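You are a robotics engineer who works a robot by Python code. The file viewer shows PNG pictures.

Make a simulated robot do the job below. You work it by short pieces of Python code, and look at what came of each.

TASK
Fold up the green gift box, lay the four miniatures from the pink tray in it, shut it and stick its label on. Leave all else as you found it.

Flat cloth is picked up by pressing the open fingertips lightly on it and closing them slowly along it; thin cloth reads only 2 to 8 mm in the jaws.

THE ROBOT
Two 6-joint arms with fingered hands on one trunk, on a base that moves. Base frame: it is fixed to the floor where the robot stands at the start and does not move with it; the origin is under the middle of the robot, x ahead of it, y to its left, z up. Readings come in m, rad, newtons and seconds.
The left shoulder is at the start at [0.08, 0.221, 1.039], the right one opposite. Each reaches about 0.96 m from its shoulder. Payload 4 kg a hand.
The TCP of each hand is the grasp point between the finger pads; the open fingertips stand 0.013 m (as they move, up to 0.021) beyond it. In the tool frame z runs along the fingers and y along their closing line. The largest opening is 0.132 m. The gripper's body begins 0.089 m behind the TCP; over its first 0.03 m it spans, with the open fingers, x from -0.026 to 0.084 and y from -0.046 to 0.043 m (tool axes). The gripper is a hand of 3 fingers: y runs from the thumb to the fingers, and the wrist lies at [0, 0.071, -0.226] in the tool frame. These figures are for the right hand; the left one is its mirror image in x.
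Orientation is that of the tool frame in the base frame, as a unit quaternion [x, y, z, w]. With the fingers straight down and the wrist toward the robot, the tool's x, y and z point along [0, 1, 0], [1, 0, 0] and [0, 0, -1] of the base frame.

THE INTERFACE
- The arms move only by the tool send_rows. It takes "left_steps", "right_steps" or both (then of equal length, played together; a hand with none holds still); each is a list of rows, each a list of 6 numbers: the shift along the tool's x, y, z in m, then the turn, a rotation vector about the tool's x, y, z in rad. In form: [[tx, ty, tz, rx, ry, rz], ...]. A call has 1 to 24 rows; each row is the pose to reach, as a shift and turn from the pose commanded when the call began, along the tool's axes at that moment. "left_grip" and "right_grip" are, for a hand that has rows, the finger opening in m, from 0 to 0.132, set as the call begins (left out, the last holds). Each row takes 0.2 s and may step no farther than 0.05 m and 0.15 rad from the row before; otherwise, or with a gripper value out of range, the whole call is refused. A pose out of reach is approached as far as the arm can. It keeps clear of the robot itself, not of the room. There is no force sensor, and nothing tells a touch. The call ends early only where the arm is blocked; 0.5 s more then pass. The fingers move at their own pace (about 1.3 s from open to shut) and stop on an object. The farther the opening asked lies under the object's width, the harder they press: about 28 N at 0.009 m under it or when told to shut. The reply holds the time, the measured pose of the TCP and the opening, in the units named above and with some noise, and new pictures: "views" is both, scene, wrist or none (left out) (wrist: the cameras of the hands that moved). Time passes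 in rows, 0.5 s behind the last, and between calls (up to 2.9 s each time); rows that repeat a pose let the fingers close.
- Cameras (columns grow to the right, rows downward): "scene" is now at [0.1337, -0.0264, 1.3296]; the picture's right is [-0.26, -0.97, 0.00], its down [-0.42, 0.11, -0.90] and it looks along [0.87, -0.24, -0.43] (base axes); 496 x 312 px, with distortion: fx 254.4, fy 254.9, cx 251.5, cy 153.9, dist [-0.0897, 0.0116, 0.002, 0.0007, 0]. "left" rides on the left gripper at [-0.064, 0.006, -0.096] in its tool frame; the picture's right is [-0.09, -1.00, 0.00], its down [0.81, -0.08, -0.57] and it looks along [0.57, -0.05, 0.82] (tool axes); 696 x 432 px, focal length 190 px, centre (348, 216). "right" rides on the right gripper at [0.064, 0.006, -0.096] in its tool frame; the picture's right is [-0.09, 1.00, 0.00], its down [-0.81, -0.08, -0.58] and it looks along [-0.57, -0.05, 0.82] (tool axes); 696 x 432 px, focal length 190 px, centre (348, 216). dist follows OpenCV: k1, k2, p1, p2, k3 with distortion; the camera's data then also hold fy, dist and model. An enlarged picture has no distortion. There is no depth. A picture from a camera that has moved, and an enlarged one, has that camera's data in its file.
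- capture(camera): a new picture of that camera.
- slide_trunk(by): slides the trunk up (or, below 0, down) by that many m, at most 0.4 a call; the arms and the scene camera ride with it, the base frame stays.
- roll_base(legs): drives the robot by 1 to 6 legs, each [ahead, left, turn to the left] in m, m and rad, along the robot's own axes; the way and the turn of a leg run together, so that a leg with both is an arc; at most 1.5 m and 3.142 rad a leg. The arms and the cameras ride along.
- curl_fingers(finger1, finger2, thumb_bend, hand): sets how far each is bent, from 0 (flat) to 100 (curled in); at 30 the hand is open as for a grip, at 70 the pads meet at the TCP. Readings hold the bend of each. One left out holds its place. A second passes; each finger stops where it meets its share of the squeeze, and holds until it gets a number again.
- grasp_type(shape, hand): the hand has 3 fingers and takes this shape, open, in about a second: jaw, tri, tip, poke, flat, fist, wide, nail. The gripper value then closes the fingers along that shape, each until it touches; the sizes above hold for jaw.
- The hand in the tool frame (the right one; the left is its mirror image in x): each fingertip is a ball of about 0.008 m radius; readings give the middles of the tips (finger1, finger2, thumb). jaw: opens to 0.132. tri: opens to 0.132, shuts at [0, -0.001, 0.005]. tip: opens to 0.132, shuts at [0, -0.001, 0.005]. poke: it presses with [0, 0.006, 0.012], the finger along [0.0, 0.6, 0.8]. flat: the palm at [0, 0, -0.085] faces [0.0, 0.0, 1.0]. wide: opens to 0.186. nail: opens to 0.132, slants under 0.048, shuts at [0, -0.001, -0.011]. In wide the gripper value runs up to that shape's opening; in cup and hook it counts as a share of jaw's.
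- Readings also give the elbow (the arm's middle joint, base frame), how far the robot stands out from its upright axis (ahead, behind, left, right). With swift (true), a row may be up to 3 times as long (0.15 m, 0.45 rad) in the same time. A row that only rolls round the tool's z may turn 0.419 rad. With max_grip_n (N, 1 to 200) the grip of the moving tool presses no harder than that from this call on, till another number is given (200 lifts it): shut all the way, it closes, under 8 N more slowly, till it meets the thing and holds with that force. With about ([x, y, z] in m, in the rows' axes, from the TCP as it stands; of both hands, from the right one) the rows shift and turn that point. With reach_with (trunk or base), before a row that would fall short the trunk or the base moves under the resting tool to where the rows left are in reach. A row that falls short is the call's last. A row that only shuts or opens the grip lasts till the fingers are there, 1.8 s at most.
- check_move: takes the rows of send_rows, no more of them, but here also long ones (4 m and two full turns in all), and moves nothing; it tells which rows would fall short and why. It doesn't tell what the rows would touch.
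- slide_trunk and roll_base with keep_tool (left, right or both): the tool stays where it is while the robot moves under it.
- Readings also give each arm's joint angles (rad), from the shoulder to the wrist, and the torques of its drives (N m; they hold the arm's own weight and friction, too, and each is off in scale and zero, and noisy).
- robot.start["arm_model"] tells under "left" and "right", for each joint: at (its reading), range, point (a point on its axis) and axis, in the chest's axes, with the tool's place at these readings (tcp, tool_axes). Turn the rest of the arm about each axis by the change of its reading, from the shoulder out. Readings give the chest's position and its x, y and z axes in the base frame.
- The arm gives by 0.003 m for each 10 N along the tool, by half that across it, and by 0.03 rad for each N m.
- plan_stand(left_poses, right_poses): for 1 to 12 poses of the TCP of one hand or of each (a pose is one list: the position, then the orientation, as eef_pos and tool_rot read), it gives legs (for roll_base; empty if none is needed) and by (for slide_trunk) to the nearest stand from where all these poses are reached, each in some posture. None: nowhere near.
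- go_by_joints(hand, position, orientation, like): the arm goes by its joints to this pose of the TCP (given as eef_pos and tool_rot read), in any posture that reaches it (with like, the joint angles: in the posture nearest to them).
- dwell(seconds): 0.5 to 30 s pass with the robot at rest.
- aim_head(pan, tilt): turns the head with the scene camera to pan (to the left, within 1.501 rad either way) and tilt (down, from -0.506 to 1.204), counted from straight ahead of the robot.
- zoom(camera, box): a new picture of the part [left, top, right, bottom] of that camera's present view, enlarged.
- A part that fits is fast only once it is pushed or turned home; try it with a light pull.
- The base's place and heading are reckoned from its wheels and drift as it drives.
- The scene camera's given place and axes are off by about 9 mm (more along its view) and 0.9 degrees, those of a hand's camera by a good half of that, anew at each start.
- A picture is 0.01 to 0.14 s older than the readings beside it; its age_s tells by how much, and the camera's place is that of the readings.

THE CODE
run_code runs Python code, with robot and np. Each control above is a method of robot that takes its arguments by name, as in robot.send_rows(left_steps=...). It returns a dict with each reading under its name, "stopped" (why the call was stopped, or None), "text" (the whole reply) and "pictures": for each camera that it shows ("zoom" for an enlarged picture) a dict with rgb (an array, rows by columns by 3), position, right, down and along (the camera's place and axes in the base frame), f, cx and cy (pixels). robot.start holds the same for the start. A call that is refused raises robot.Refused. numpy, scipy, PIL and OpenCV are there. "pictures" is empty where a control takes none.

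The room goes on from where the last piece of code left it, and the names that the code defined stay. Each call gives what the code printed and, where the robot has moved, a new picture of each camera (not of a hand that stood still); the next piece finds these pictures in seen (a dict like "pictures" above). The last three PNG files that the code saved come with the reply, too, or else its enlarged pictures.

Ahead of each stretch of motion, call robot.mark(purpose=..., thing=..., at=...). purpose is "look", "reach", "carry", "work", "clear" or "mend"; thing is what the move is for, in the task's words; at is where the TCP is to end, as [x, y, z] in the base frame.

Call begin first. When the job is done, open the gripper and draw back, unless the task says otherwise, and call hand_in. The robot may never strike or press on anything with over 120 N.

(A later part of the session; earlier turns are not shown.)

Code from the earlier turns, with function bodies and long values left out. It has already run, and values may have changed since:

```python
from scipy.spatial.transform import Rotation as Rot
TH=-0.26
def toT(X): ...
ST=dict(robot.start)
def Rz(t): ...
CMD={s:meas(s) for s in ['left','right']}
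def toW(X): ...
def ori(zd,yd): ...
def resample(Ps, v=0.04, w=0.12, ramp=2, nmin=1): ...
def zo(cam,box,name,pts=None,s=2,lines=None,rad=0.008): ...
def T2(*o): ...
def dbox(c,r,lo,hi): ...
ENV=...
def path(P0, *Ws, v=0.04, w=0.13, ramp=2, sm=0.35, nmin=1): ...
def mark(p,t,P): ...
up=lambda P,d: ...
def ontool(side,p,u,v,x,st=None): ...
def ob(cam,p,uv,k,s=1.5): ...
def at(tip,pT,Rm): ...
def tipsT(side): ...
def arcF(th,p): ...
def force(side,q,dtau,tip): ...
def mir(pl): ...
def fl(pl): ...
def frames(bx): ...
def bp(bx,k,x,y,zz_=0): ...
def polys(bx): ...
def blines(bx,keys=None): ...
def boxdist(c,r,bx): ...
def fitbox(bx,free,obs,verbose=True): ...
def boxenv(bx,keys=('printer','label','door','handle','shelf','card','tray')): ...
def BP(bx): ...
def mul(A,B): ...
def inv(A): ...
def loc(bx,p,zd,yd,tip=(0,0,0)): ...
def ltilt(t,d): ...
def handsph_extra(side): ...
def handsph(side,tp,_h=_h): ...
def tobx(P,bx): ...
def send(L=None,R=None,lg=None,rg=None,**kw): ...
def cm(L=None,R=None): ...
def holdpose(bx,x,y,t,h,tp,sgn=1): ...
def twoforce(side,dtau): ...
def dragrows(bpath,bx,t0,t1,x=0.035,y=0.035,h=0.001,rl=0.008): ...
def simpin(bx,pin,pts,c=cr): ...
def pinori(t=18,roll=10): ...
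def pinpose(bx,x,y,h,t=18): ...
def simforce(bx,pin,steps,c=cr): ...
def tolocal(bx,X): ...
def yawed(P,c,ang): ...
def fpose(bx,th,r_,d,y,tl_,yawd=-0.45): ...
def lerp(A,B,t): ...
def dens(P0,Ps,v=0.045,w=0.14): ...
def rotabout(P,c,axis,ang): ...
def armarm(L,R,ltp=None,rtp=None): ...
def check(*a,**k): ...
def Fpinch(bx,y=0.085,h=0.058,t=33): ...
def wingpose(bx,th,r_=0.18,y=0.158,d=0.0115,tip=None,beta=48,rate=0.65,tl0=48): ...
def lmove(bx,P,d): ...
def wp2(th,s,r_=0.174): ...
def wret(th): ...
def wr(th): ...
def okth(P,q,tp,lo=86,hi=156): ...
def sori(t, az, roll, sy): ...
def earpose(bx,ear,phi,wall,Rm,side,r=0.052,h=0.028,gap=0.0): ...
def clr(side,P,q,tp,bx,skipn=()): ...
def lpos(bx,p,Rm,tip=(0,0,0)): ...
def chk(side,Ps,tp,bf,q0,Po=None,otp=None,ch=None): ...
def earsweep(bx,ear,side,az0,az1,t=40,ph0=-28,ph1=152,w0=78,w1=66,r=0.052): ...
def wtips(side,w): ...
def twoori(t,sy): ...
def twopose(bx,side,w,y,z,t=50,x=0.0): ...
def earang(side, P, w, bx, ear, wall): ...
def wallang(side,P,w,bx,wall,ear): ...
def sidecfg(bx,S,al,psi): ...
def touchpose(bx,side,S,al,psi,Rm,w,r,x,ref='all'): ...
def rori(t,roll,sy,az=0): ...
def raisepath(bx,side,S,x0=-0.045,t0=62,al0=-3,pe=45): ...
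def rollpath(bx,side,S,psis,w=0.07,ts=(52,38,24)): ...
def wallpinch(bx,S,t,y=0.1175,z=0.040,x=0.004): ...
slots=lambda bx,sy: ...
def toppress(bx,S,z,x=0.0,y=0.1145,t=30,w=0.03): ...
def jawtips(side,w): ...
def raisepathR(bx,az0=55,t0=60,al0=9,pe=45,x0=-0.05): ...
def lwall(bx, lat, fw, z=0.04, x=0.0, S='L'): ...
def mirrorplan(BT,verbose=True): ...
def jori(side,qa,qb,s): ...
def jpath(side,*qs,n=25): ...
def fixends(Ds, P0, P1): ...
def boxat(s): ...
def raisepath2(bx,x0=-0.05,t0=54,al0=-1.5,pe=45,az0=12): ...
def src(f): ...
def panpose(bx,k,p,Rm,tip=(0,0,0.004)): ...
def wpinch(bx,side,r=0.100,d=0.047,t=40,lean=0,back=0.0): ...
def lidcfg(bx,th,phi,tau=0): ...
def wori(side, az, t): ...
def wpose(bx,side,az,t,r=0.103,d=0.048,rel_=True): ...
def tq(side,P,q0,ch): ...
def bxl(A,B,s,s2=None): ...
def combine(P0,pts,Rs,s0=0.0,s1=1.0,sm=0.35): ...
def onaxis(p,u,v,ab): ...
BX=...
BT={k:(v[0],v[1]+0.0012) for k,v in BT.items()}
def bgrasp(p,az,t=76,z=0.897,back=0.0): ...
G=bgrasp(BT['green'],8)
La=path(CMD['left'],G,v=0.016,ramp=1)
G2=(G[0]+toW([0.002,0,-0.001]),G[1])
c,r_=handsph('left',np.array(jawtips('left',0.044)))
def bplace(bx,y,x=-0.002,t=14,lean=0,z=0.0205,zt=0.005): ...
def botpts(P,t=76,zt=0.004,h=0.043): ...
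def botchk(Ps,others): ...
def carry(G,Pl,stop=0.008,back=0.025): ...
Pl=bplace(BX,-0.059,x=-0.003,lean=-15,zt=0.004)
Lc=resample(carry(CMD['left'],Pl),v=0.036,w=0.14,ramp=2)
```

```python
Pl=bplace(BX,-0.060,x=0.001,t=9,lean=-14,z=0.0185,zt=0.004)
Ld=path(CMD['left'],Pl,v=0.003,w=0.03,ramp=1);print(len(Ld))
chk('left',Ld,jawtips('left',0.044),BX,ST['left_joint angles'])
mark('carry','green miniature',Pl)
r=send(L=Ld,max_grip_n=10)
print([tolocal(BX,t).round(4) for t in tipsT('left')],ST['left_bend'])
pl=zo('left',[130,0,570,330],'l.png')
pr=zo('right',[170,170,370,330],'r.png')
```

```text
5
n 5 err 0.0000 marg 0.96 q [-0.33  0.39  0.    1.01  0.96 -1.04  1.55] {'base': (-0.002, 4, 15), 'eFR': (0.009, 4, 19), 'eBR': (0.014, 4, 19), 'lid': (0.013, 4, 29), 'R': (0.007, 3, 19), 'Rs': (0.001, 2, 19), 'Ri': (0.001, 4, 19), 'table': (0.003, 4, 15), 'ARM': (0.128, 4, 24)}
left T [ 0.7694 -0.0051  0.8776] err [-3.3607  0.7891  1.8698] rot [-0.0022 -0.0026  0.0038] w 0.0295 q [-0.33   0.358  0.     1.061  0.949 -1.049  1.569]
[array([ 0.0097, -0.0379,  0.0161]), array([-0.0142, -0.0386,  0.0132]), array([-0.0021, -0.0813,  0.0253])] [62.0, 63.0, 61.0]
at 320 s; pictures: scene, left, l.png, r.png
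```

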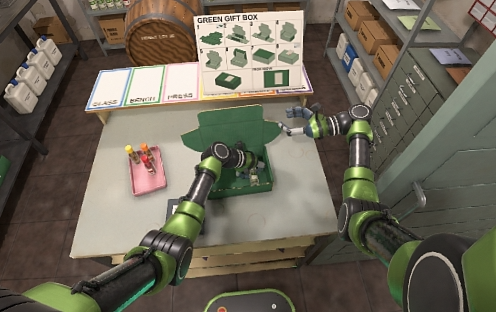

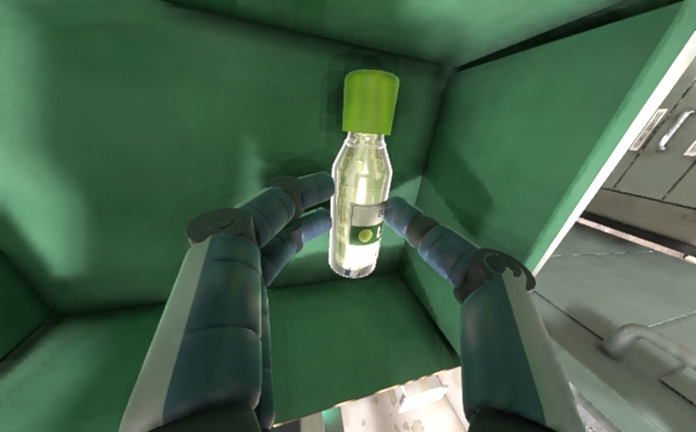

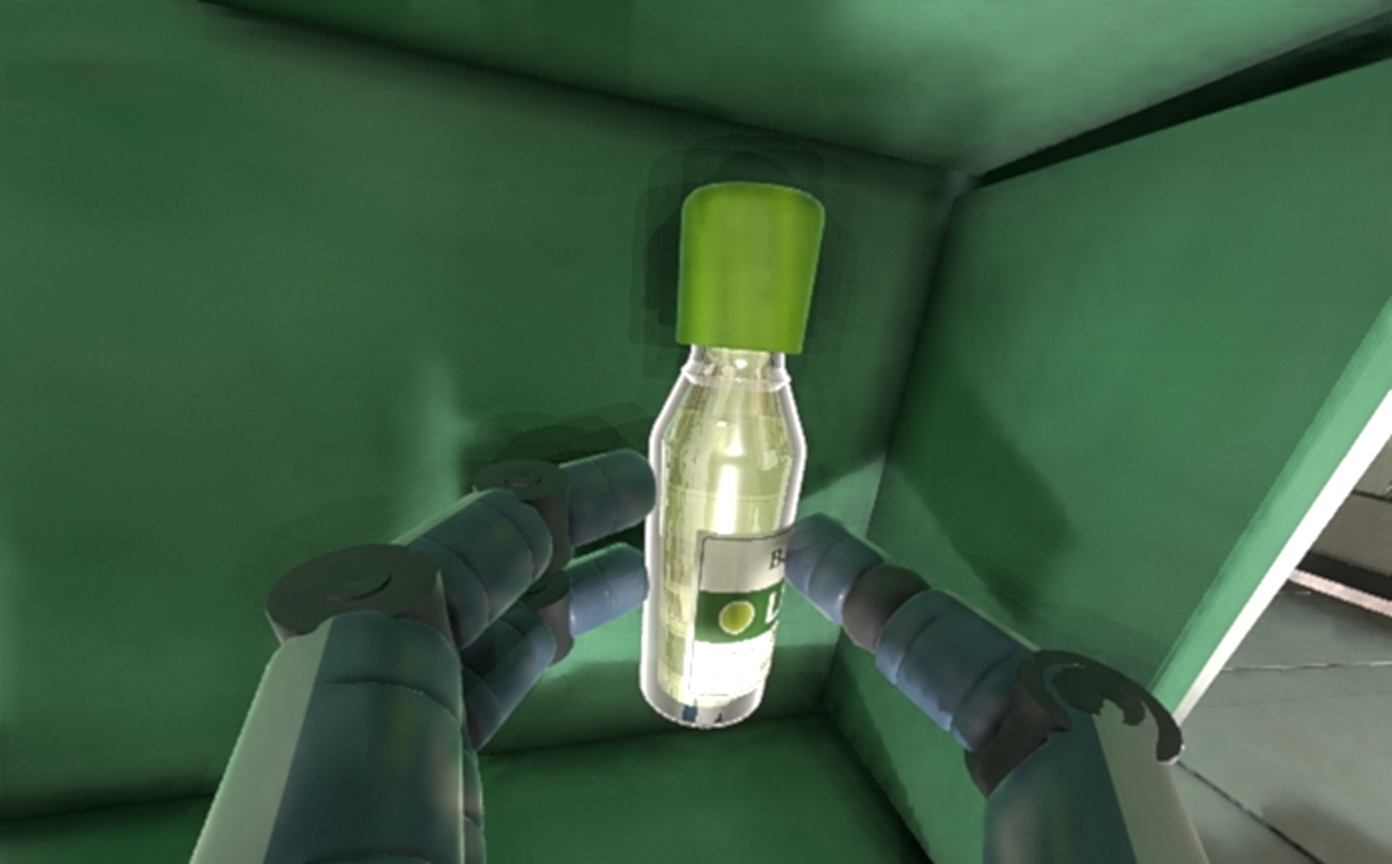

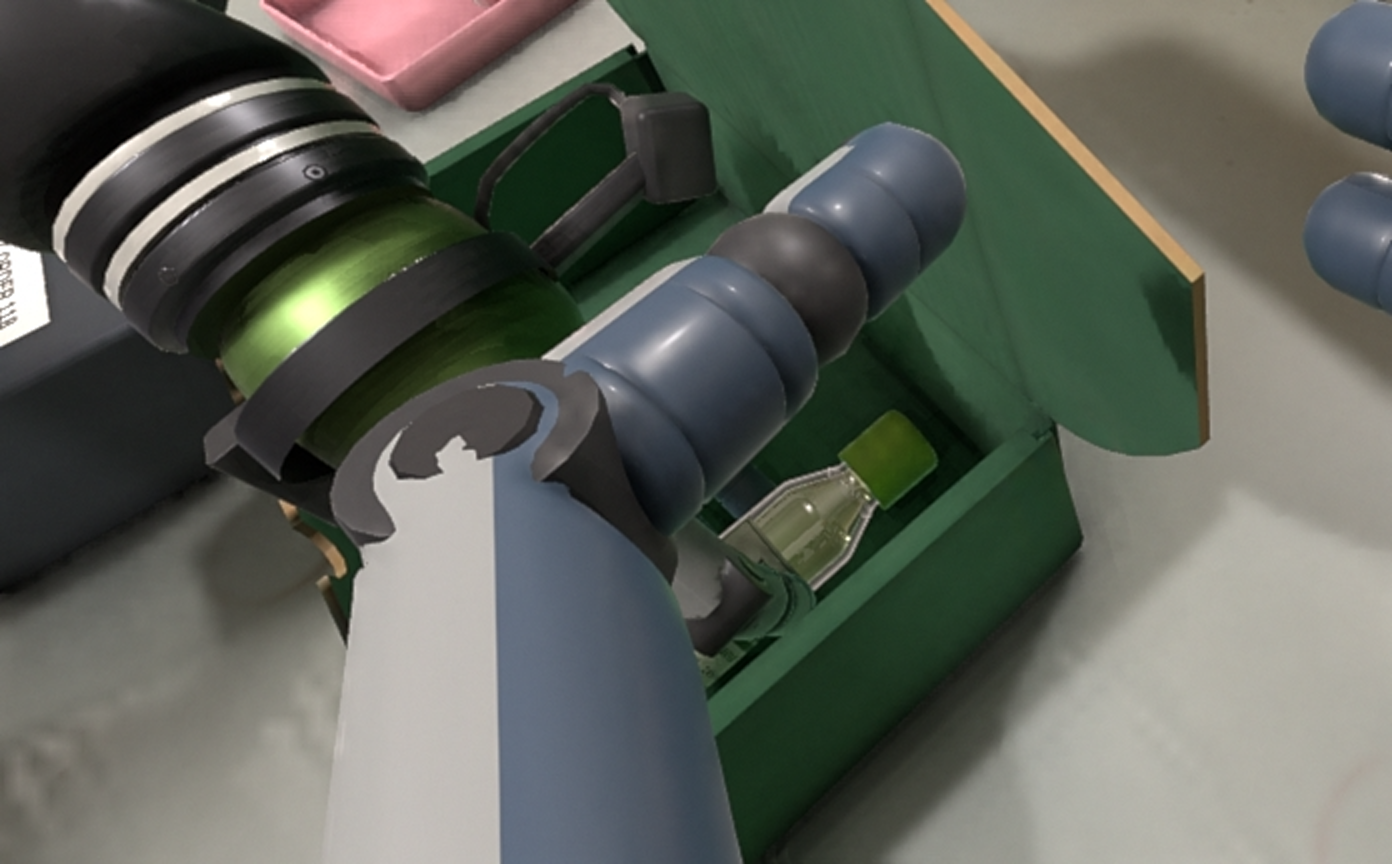

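```python
X,e=T2((pl,752,262),(pr,888,458));print('cap',tolocal(BX,X).round(4),e)
def ret(Pl,PG):
    p1=lmove(BX,Pl,(-0.012,0.008,0.125))[0];p2=toW([0.735,0.25,1.005]);p3=PG[0]+toW([-0.012,0,0.04])
    return combine(Pl,[p1,p2,p3,PG[0]],[Pl[1],PG[1]],0.18,0.88,sm=0.4)
PG=bgrasp(BT['red'],4,t=82,z=0.901,back=0.04)
Lr=[CMD['left']]*3+resample(ret(CMD['left'],PG),v=0.04,w=0.14,ramp=2);print(len(Lr))
chk('left',Lr,jawtips('left',0.046),BX,ST['left_joint angles'])
G=bgrasp(BT['red'],4,t=82,z=0.901);chk('left',[G],jawtips('left',0.046),BX,[0.5,0.2,0,0.9,1.6,-1.2,-0.5])
if tolocal(BX,X)[2]<0.026 and len(Lr)<=24 and cm(L=Lr):
    mark('reach','red miniature',PG)
    r=send(L=Lr,lg=0.046,max_grip_n=16)
    ps=zo('scene',[190,130,290,210],'s.png',lines=blines(BX,['base']))
    pl=zo('left',[200,40,500,310],'l.png',pts=[toW([*BT[k],z]) for k in ('red','orange','yellow') for z in (0.965,0.857)],rad=0.003)
```

```text
cap [ 0.0515 -0.0608  0.0165] [0.0023 0.0023]
19
n 19 err 0.0000 marg 0.68 q [ 0.51  0.05  0.    1.03  1.68 -1.14 -0.4 ] {'base': (-0.002, 0, 15), 'eFR': (0.009, 0, 19), 'eBR': (0.014, 0, 19), 'lid': (0.013, 2, 29), 'R': (0.007, 2, 19), 'Rs': (0.001, 0, 19), 'Ri': (0.0, 0, 19), 'table': (0.003, 2, 15), 'tray': (0.012, 18, 15), 'ARM': (0.097, 6, 19)}
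n 1 err 0.0000 marg 0.81 q [ 0.47  0.18  0.    0.84  1.73 -1.11 -0.47] {'table': (0.009, 0, 31), 'tray': (0.007, 0, 15), 'ARM': (0.378, 0, 52)}
CM: every row is in reach
left T [0.7743 0.3913 0.9071] err [-3.6969  1.5865  0.1156] rot [ 0.0008 -0.0047  0.0055] w 0.0448 q [ 0.52   0.031  0.     1.056  1.681 -1.147 -0.398]
at 326 s; pictures: scene, left, s.png, l.png
```

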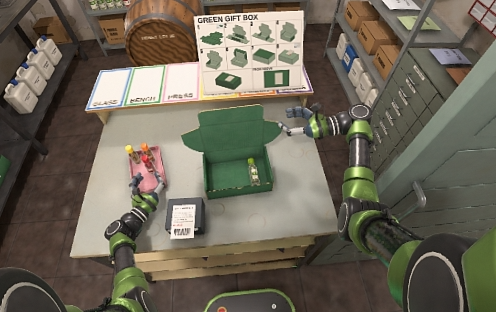

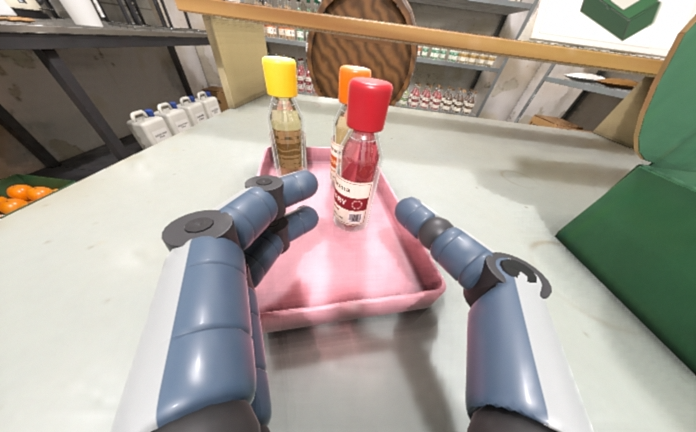

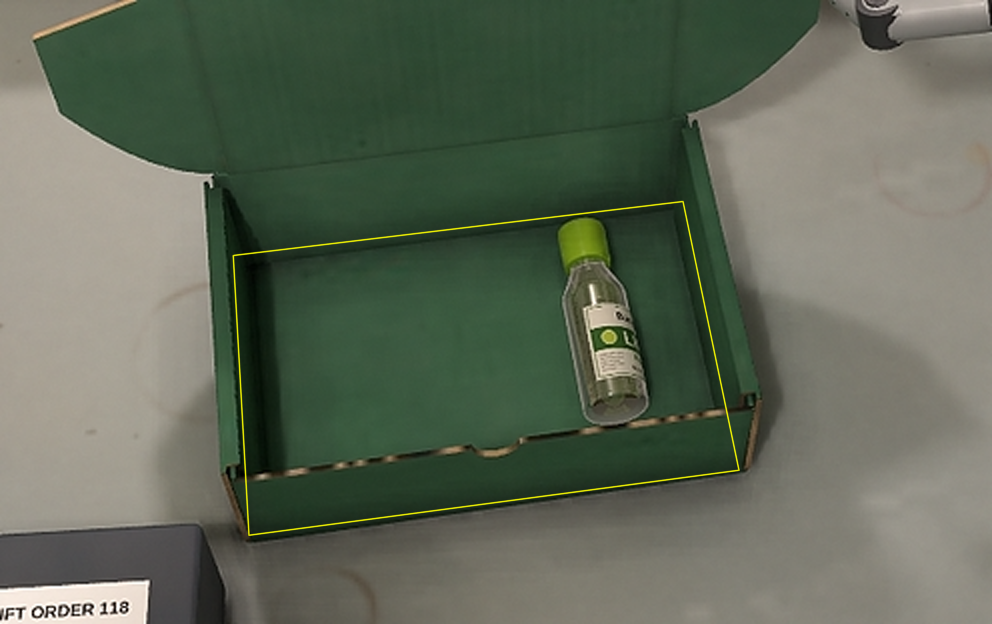

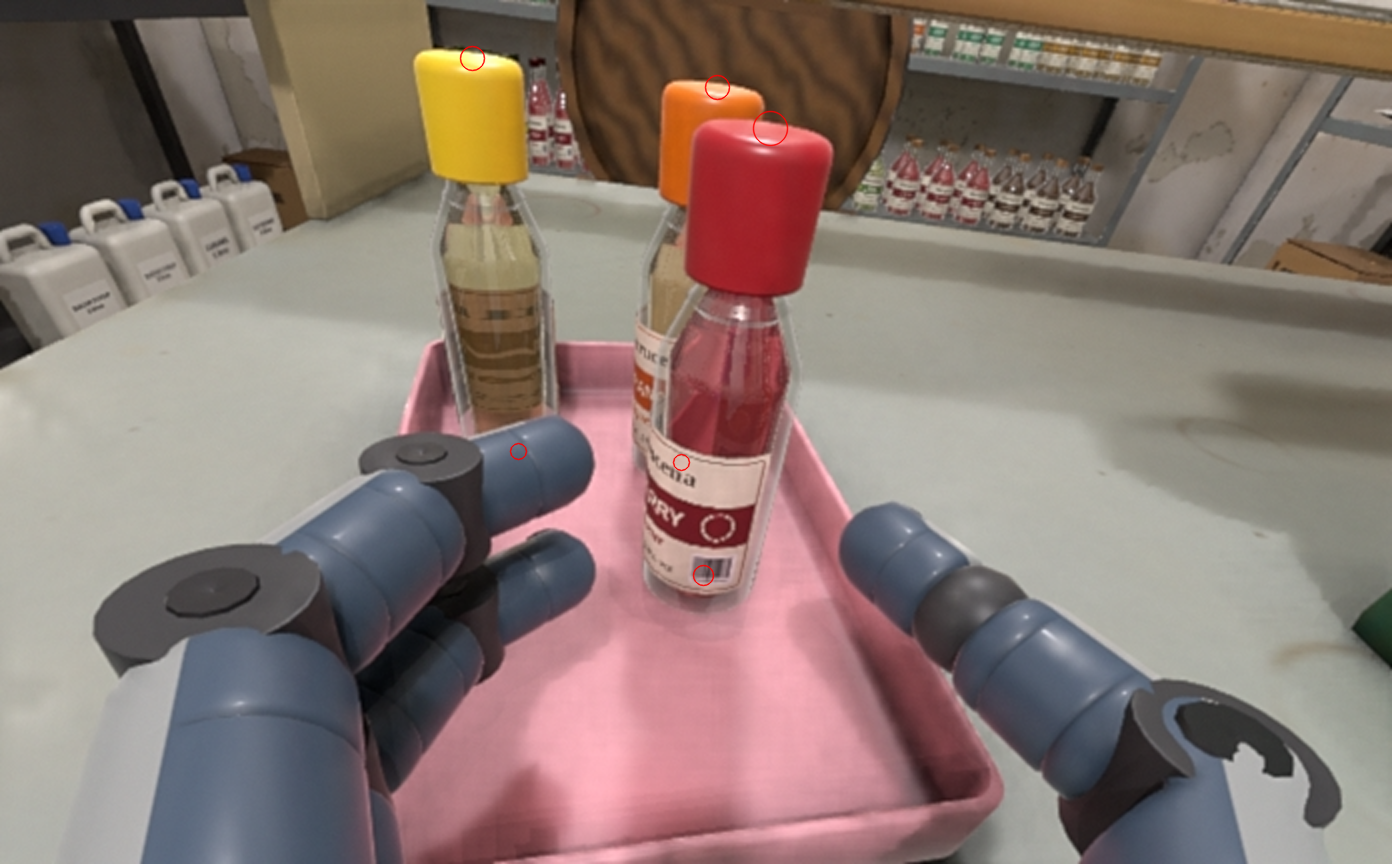

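```python
def botpts(P,t=80,zt=0.004,h=0.044):
    t=np.radians(t);ax=np.array([-np.sin(t),0,-np.cos(t)]);return np.array([toT(P[0]+P[1]@(np.array([0,0,zt])+ax*s)) for s in np.linspace(-h+0.012,0.108-h-0.012,7)])
def grab(name,az,t=80,z=0.900):
    G=bgrasp(BT[name],az,t=t,z=z,back=-0.002)
    La=path(CMD['left'],G,v=0.015,ramp=1)
    chk('left',La,jawtips('left',0.052),BX,ST['left_joint angles'])
    mark('reach',name+' miniature',G)
    send(L=La,lg=0.052)
    send(L=[G]*4,lg=0.02,max_grip_n=16);print(ST['left_bend'],ST['left_fingertips'])
    return G
G=grab('red',4)
pl=zo('left',[200,40,500,310],'l.png')
```

```text
n 4 err 0.0000 marg 0.85 q [ 0.46  0.17  0.    0.88  1.69 -1.09 -0.4 ] {'table': (0.012, 3, 31), 'tray': (0.005, 3, 15), 'ARM': (0.373, 0, 52)}
left T [0.8164 0.3943 0.901 ] err [-3.1528  1.6935  0.8264] rot [-0.004  -0.0049  0.0042] w 0.0515 q [ 0.469  0.148  0.     0.916  1.691 -1.096 -0.394]
left T [0.8163 0.3945 0.901 ] err [-3.2042  1.8868  0.8264] rot [-0.0007 -0.0009  0.0039] w 0.0301 q [ 0.469  0.148  0.     0.916  1.689 -1.094 -0.391]
[62.0, 62.0, 61.0] [[-0.0122, 0.0224, 0.0055], [0.0126, 0.0217, 0.005], [0.0002, -0.0219, 0.0029]]
at 329 s; pictures: scene, left, l.png
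```

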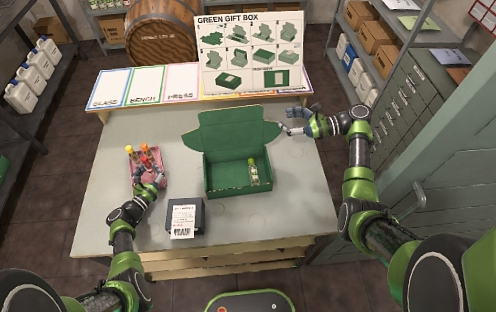

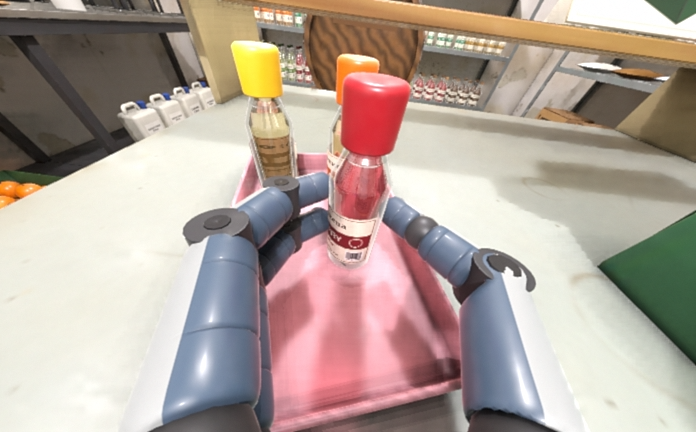

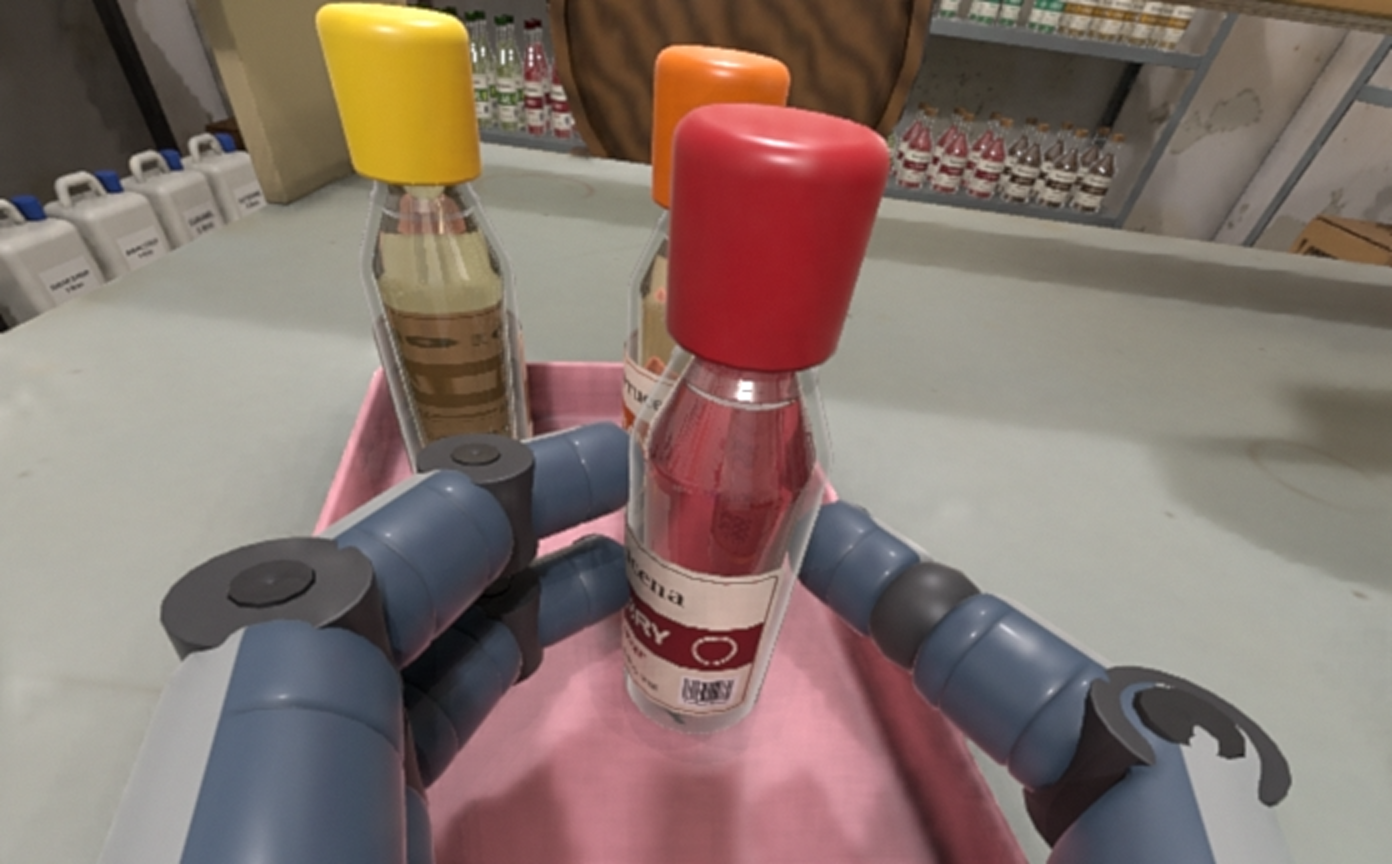

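```python
def lay(name,y,lean,others,yin=None,back=0.045):
    Pl=bplace(BX,y,x=0.002,t=9,lean=lean,z=0.0180,zt=0.004);Pi=bplace(BX,y+0.004 if yin is None else yin,x=0.0,t=10,lean=lean,z=0.0180,zt=0.004)
    Lc=resample(carry(CMD['left'],Pi,stop=0.018,back=back),v=0.04,w=0.14,ramp=2);Lc+=path(Lc[-1],Pl,v=0.006,ramp=1);print(len(Lc))
    chk('left',Lc,jawtips('left',0.031),BX,ST['left_joint angles']);botchk(Lc[:-3],others)
    return Lc,Pl
Lc,Pl=lay('red',-0.013,-10,['orange','yellow'])
if len(Lc)<=24 and cm(L=Lc):
    mark('carry','red miniature',Pl)
    r=send(L=Lc,max_grip_n=12)
    print([tolocal(BX,t).round(4) for t in tipsT('left')])
    pl=zo('left',[130,0,570,330],'l.png');pr=zo('right',[170,170,370,330],'r.png')
```

```text
20
n 20 err 0.0000 marg 0.62 q [-0.27  0.34  0.    1.1   0.87 -1.13  1.58] {'base': (0.001, 19, 15), 'lid': (0.012, 19, 29), 'table': (0.005, 19, 15), 'tray': (0.017, 0, 15), 'ARM': (0.129, 11, 19)}
bottle {'base': (0.0, 16), 'B': (0.015, 16), 'lid': (0.019, 13)}
CM: every row is in reach
left T [0.7687 0.0415 0.8771] err [-2.9669  0.6467  1.8124] rot [-0.0026  0.0013  0.0034] w 0.0284 q [-0.269  0.321  0.     1.138  0.864 -1.134  1.592]
[array([0.0109, 0.0084, 0.017 ]), array([-0.0129,  0.0079,  0.0136]), array([-0.0007, -0.0335,  0.0244])]
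at 333 s; pictures: scene, left, l.png, r.png
```

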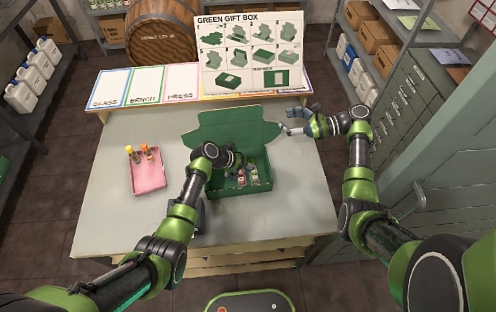

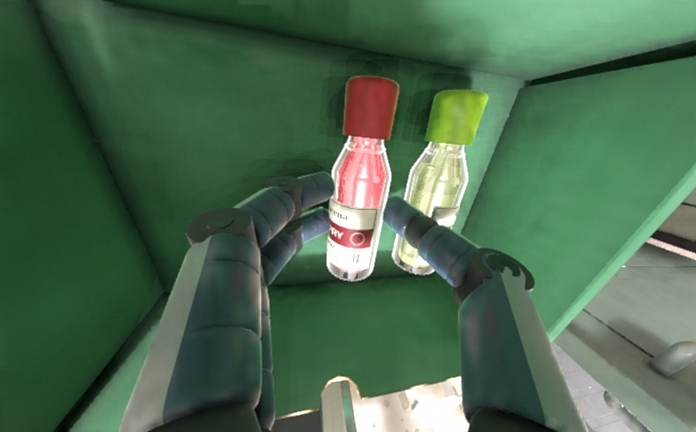

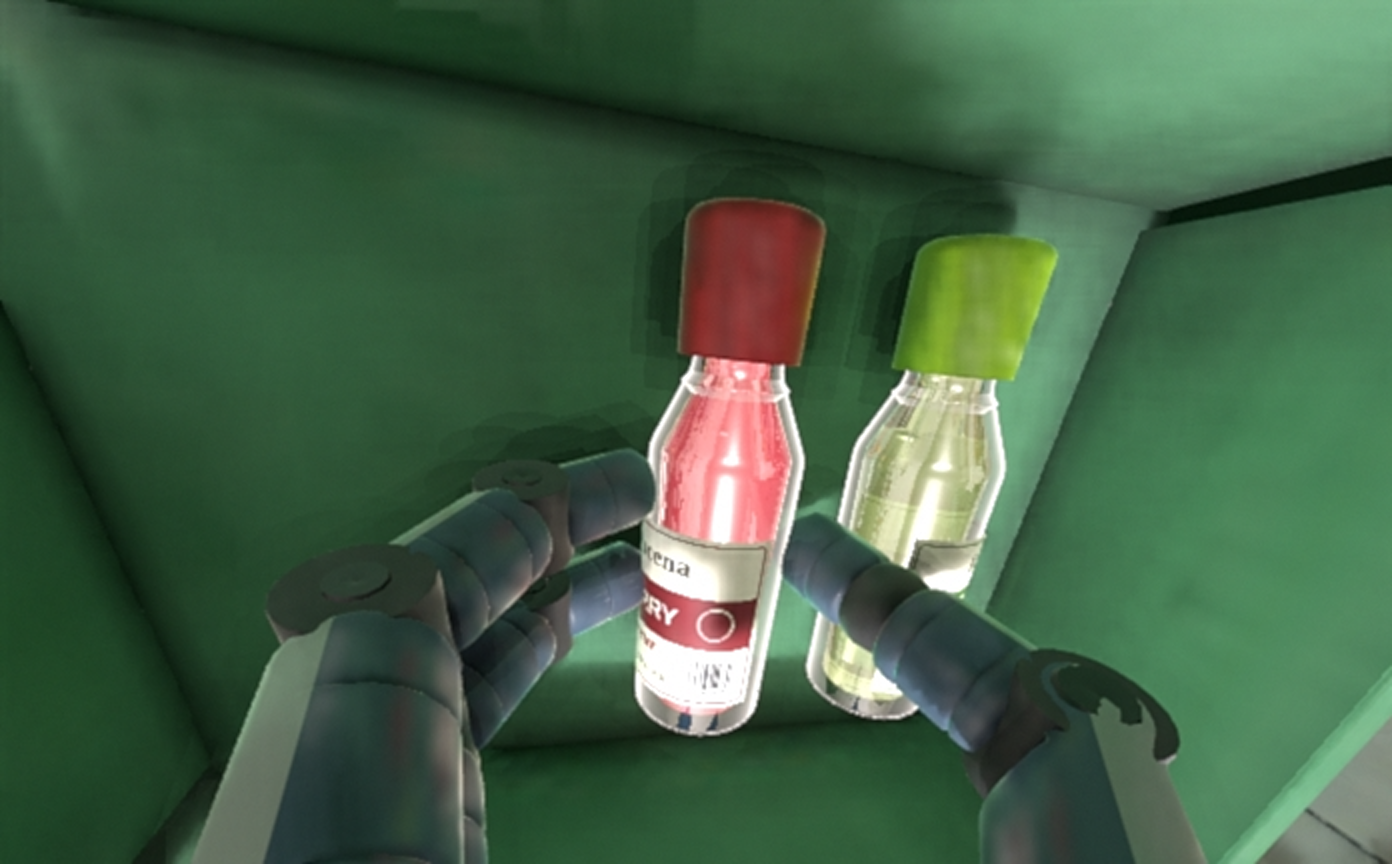

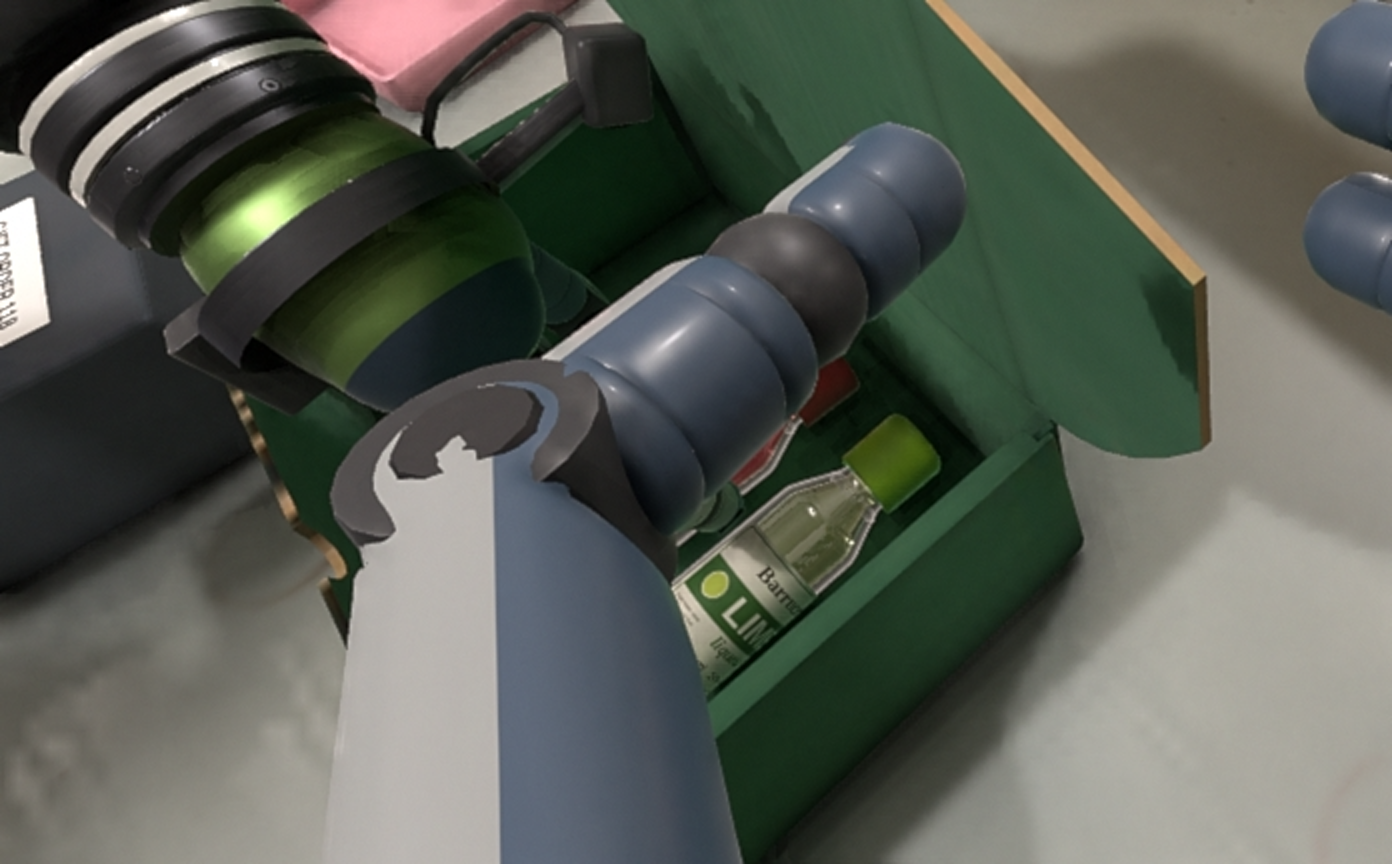

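```python
def handbot(Ps,w,names):
    o={}
    for P in Ps:
        c,r_=handsph('left',np.array(jawtips('left',w)));c=(P[0]+c@P[1].T)@Rz(TH)
        for k in names:
            z=np.clip(c[:,2],0.86,0.925);o[k]=min(o.get(k,9),round(float((np.linalg.norm(c-np.c_[np.tile(BT[k],(len(c),1)),z],axis=1)-r_-0.0173).min()),4))
    return o
for az,t in ((15,78),(20,78),(25,76),(30,74)):
    G=bgrasp(BT['orange'],az,t=t,z=0.900);PG=bgrasp(BT['orange'],az,t=t,z=0.900,back=0.04)
    print(az,t,handbot([G],0.044,['yellow']),end=' ');chk('left',[PG,G],jawtips('left',0.044),BX,[0.5,0.2,0,0.9,1.6,-1.2,-0.5])
G=bgrasp(BT['yellow'],15,t=78,z=0.900);chk('left',[G],jawtips('left',0.05),BX,[0.5,0.2,0,0.9,1.6,-1.2,-0.5])
```

```text
15 78 {'yellow': 0.0004} n 2 err 0.0000 marg 0.72 q [ 0.34  0.28  0.    0.75  1.88 -0.82 -0.46] {'table': (0.018, 1, 31), 'tray': (-0.005, 1, 31), 'ARM': (0.373, 0, 52)}
20 78 {'yellow': 0.0018} n 2 err 0.0000 marg 0.76 q [ 0.29  0.25  0.    0.79  1.98 -0.71 -0.5 ] {'table': (0.018, 1, 31), 'printer': (0.018, 0, 27), 'tray': (-0.005, 1, 31), 'ARM': (0.372, 0, 52)}
25 76 {'yellow': 0.0024} n 2 err 0.0000 marg 0.83 q [ 0.24  0.22  0.    0.86  2.02 -0.57 -0.47] {'printer': (0.003, 0, 32), 'label': (0.019, 0, 32), 'tray': (-0.0, 1, 31), 'ARM': (0.371, 0, 52)}
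30 74 {'yellow': 0.0032} n 2 err 0.0000 marg 0.78 q [ 0.19  0.21  0.    0.91  2.09 -0.44 -0.46] {'printer': (-0.008, 0, 32), 'label': (0.003, 0, 32), 'tray': (0.005, 1, 31), 'ARM': (0.371, 0, 52)}
n 1 err 0.0000 marg 0.60 q [ 0.47  0.35  0.    0.63  1.82 -0.94 -0.47] {'table': (0.018, 0, 31), 'tray': (-0.005, 0, 31), 'ARM': (0.385, 0, 52)}
at 333 s; pictures: none, as the robot has not moved
```

```python
PG=bgrasp(BT['orange'],20,t=76,z=0.906,back=0.04);G=bgrasp(BT['orange'],20,t=76,z=0.906)
def ret(Pl,PG,p2=(0.745,0.25,1.01)):
    p1=lmove(BX,Pl,(-0.012,0.006,0.125))[0];p3=PG[0]+toW([-0.02,0,0.045])
    return combine(Pl,[p1,toW(p2),p3,PG[0]],[Pl[1],PG[1]],0.18,0.88,sm=0.4)
Lr=[CMD['left']]*2+[lmove(BX,CMD['left'],(0,0.001,0.002))];Lr+=resample(ret(Lr[-1],PG),v=0.042,w=0.145,ramp=2);print(len(Lr))
chk('left',Lr[4:]+[G],jawtips('left',0.044),BX,ST['left_joint angles']);print(handbot(Lr,0.044,['yellow','orange']))
if len(Lr)<=24 and cm(L=Lr):
    mark('reach','orange miniature',PG)
    r=send(L=Lr,lg=0.044,max_grip_n=16)
    ps=zo('scene',[190,130,290,210],'s.png',lines=blines(BX,['base']))
    pl=zo('left',[200,40,500,310],'l.png',pts=[toW([*BT[k],z]) for k in ('orange','yellow') for z in (0.965,0.906,0.857)],rad=0.003)
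```

```text
18
n 15 err 0.0000 marg 0.64 q [ 0.29  0.22  0.    0.88  1.87 -0.67 -0.36] {'lid': (0.015, 0, 29), 'tray': (0.006, 14, 31), 'ARM': (0.128, 1, 19)}
{'yellow': 0.0286, 'orange': 0.0191}
CM: every row is in reach
left T [0.8348 0.3928 0.9197] err [-4.0196  2.1764  3.2974] rot [-0.0035  0.0025 -0.0003] w 0.0447 q [ 0.293  0.056  0.     1.148  1.751 -0.653 -0.204]
at 338 s; pictures: scene, left, s.png, l.png
```

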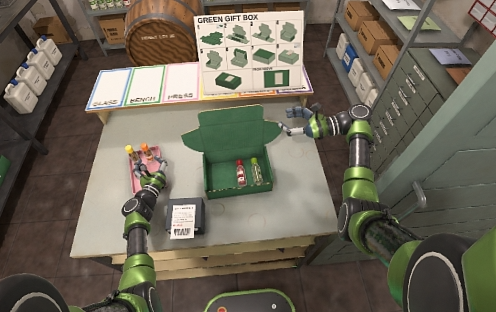

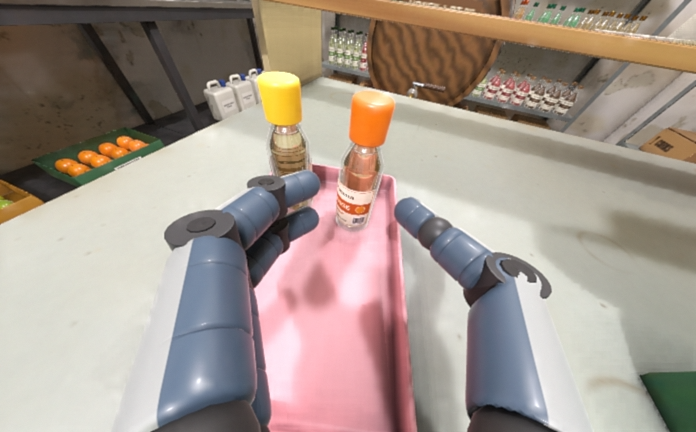

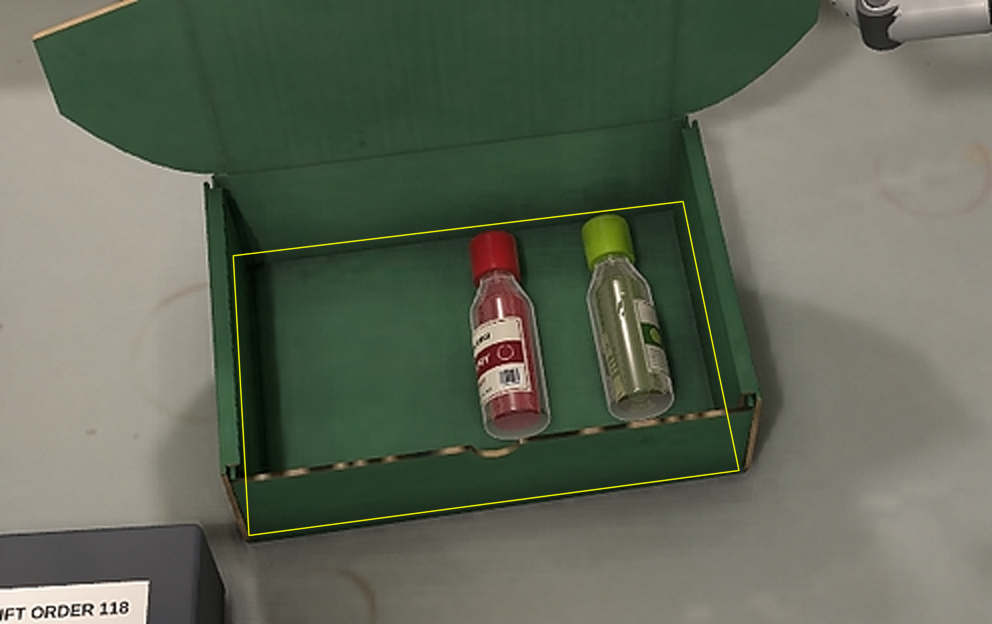

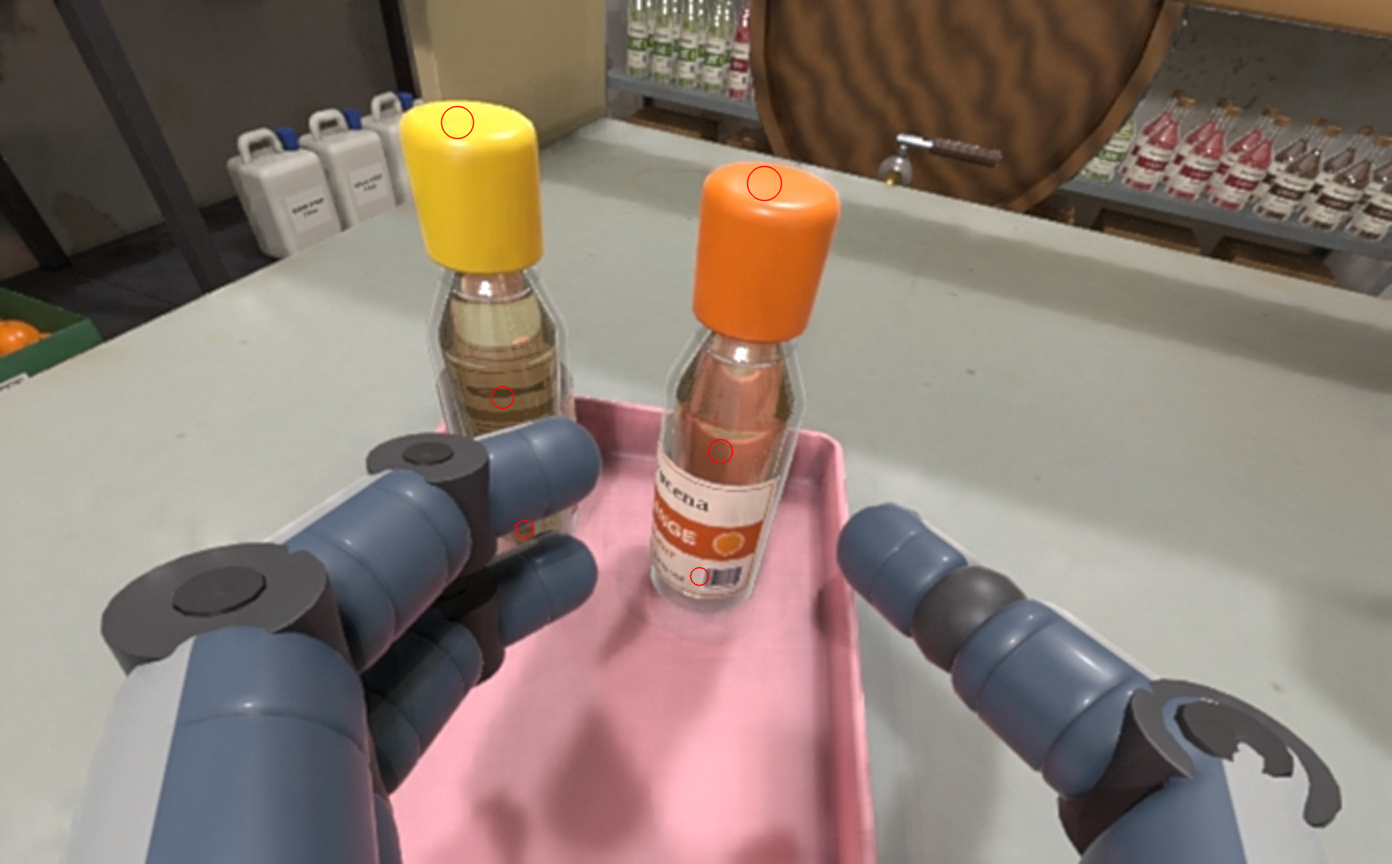

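```python
def grab(name,az,t=76,z=0.904,dy=0.0,w=None):
    G=bgrasp(BT[name],az,t=t,z=z,back=-0.002);G=(G[0]+G[1][:,1]*dy,G[1]);S=(CMD['left'][0]+G[1][:,1]*dy,G[1])
    La=path(CMD['left'],lerp(S,G,.3),G,v=0.013,ramp=1)
    mark('reach',name+' miniature',G)
    send(L=La,lg=w)
    send(L=[G]*3,lg=0.02,max_grip_n=16);print(ST['left_bend'],ST['left_fingertips'])
    return G
G=grab('orange',20,dy=-0.004)
pl=zo('left',[200,40,500,310],'l.png')
```

```text
left T [0.874  0.402  0.9076] err [-4.4284  1.1977  3.3581] rot [-0.0035  0.0025 -0.0003] w 0.0447 q [ 0.286  0.208  0.     0.913  1.859 -0.667 -0.339]
left T [0.8744 0.4018 0.9073] err [-4.0614  0.9849  3.0581] rot [-0.0008  0.0054 -0.0006] w 0.0311 q [ 0.286  0.208  0.     0.911  1.859 -0.667 -0.339]
[62.0, 62.0, 61.0] [[-0.0113, 0.0216, 0.0049], [0.0119, 0.0224, 0.0044], [-0.0005, -0.0214, 0.0035]]
at 341 s; pictures: scene, left, l.png
```

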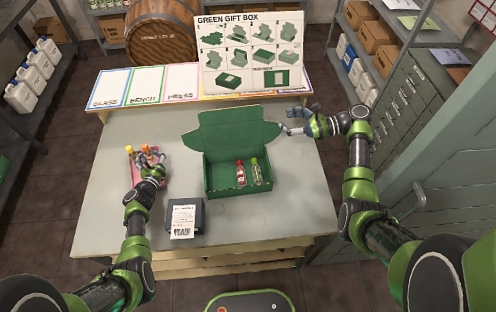

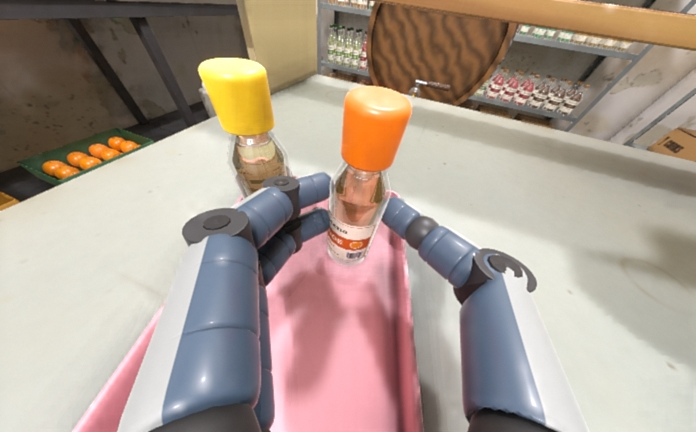

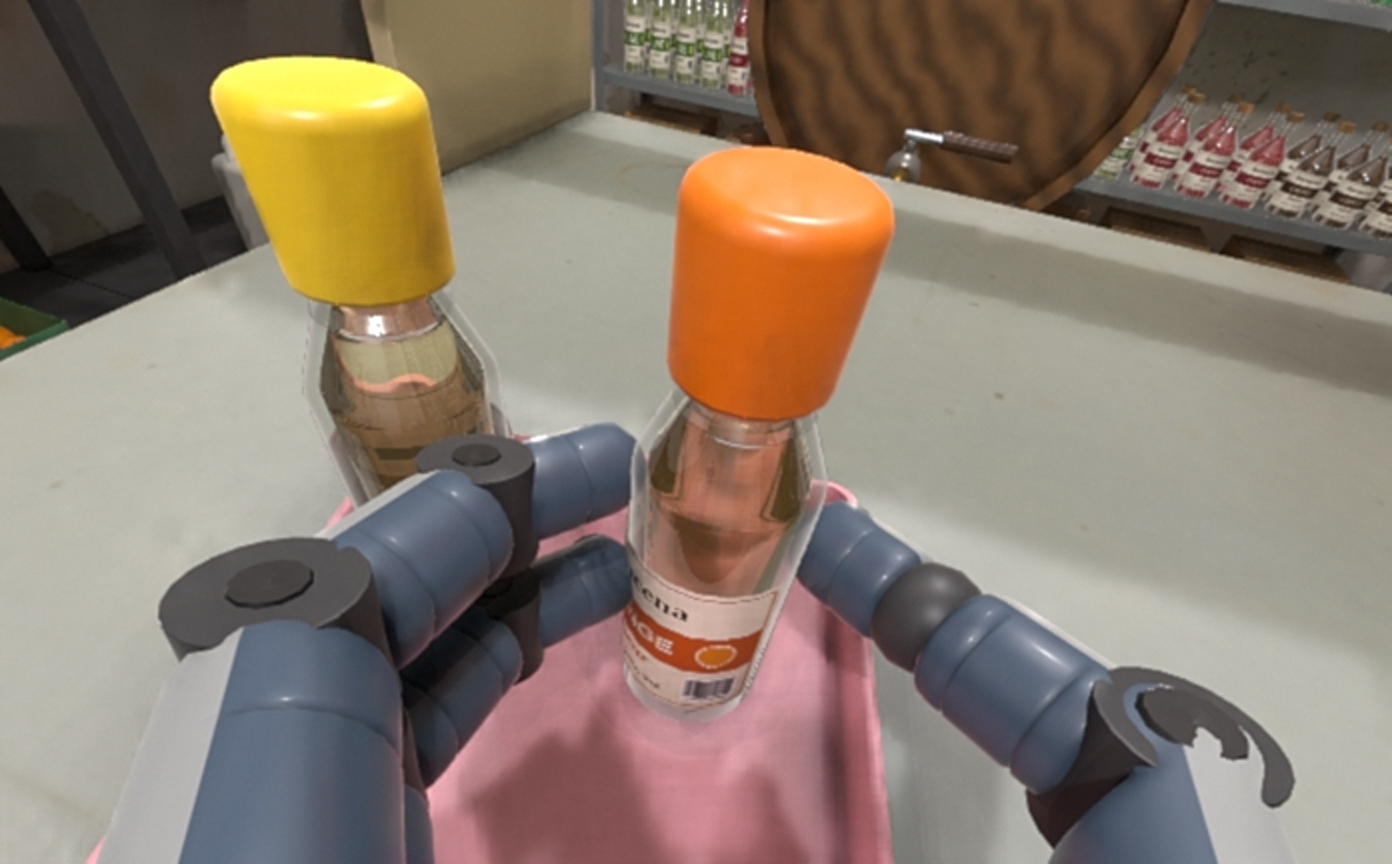

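```python
def botpts(P,t=76,zt=0.004,h=0.050):
    t=np.radians(t);ax=np.array([-np.sin(t),0,-np.cos(t)]);return np.array([toT(P[0]+P[1]@(np.array([0,0,zt])+ax*s)) for s in np.linspace(-h+0.012,0.108-h-0.012,7)])
Pi=bplace(BX,0.034,x=0.005,t=10,lean=0,z=0.0180,zt=0.004);Pl=bplace(BX,0.016,x=0.006,t=9,lean=-3,z=0.0185,zt=0.004)
G=CMD['left']
D=combine(G,[G[0]+toW([-0.06,-0.025,0.075]),toW([0.75,0.25,1.015]),lmove(BX,Pi,(-0.008,0,0.12))[0],up(Pi,0.022)[0]],[G[1],Pi[1]],0.14,0.8,sm=0.4)
Lc=resample(D,v=0.042,w=0.14,ramp=2);n=len(Lc);Lc+=path(Lc[-1],up(Pi,0.003),Pl,v=0.0065,ramp=1,sm=0.25);print(n,len(Lc))
chk('left',Lc,jawtips('left',0.031),BX,ST['left_joint angles']);botchk(Lc[1:n],['yellow'])
if len(Lc)<=24 and cm(L=Lc):
    mark('carry','orange miniature',Pl)
    r=send(L=Lc,max_grip_n=12)
    print([tolocal(BX,t).round(4) for t in tipsT('left')])
    pl=zo('left',[130,0,570,330],'l.png')
```

```text
15 22
n 22 err 0.0000 marg 0.54 q [-0.26  0.34  0.    1.14  0.73 -1.17  1.64] {'base': (0.004, 21, 15), 'lid': (0.008, 21, 29), 'tuck': (0.017, 11, 29), 'Ls': (0.019, 16, 3), 'Li': (0.019, 17, 3), 'table': (0.009, 21, 15), 'tray': (0.013, 0, 31), 'ARM': (0.155, 11, 19)}
bottle {'base': (0.006, 13), 'B': (0.018, 13), 'yellow': (0.018, 0)}
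CM: every row is in reach
left T [0.771  0.0714 0.8776] err [-3.3938  1.8694  1.7578] rot [ 0.0046 -0.0001  0.0023] w 0.0299 q [-0.26   0.326  0.     1.171  0.717 -1.187  1.653]
[array([0.015 , 0.0393, 0.0205]), array([-0.0082,  0.0402,  0.0175]), array([ 0.0032, -0.0033,  0.0219])]
at 347 s; pictures: scene, left, l.png
```

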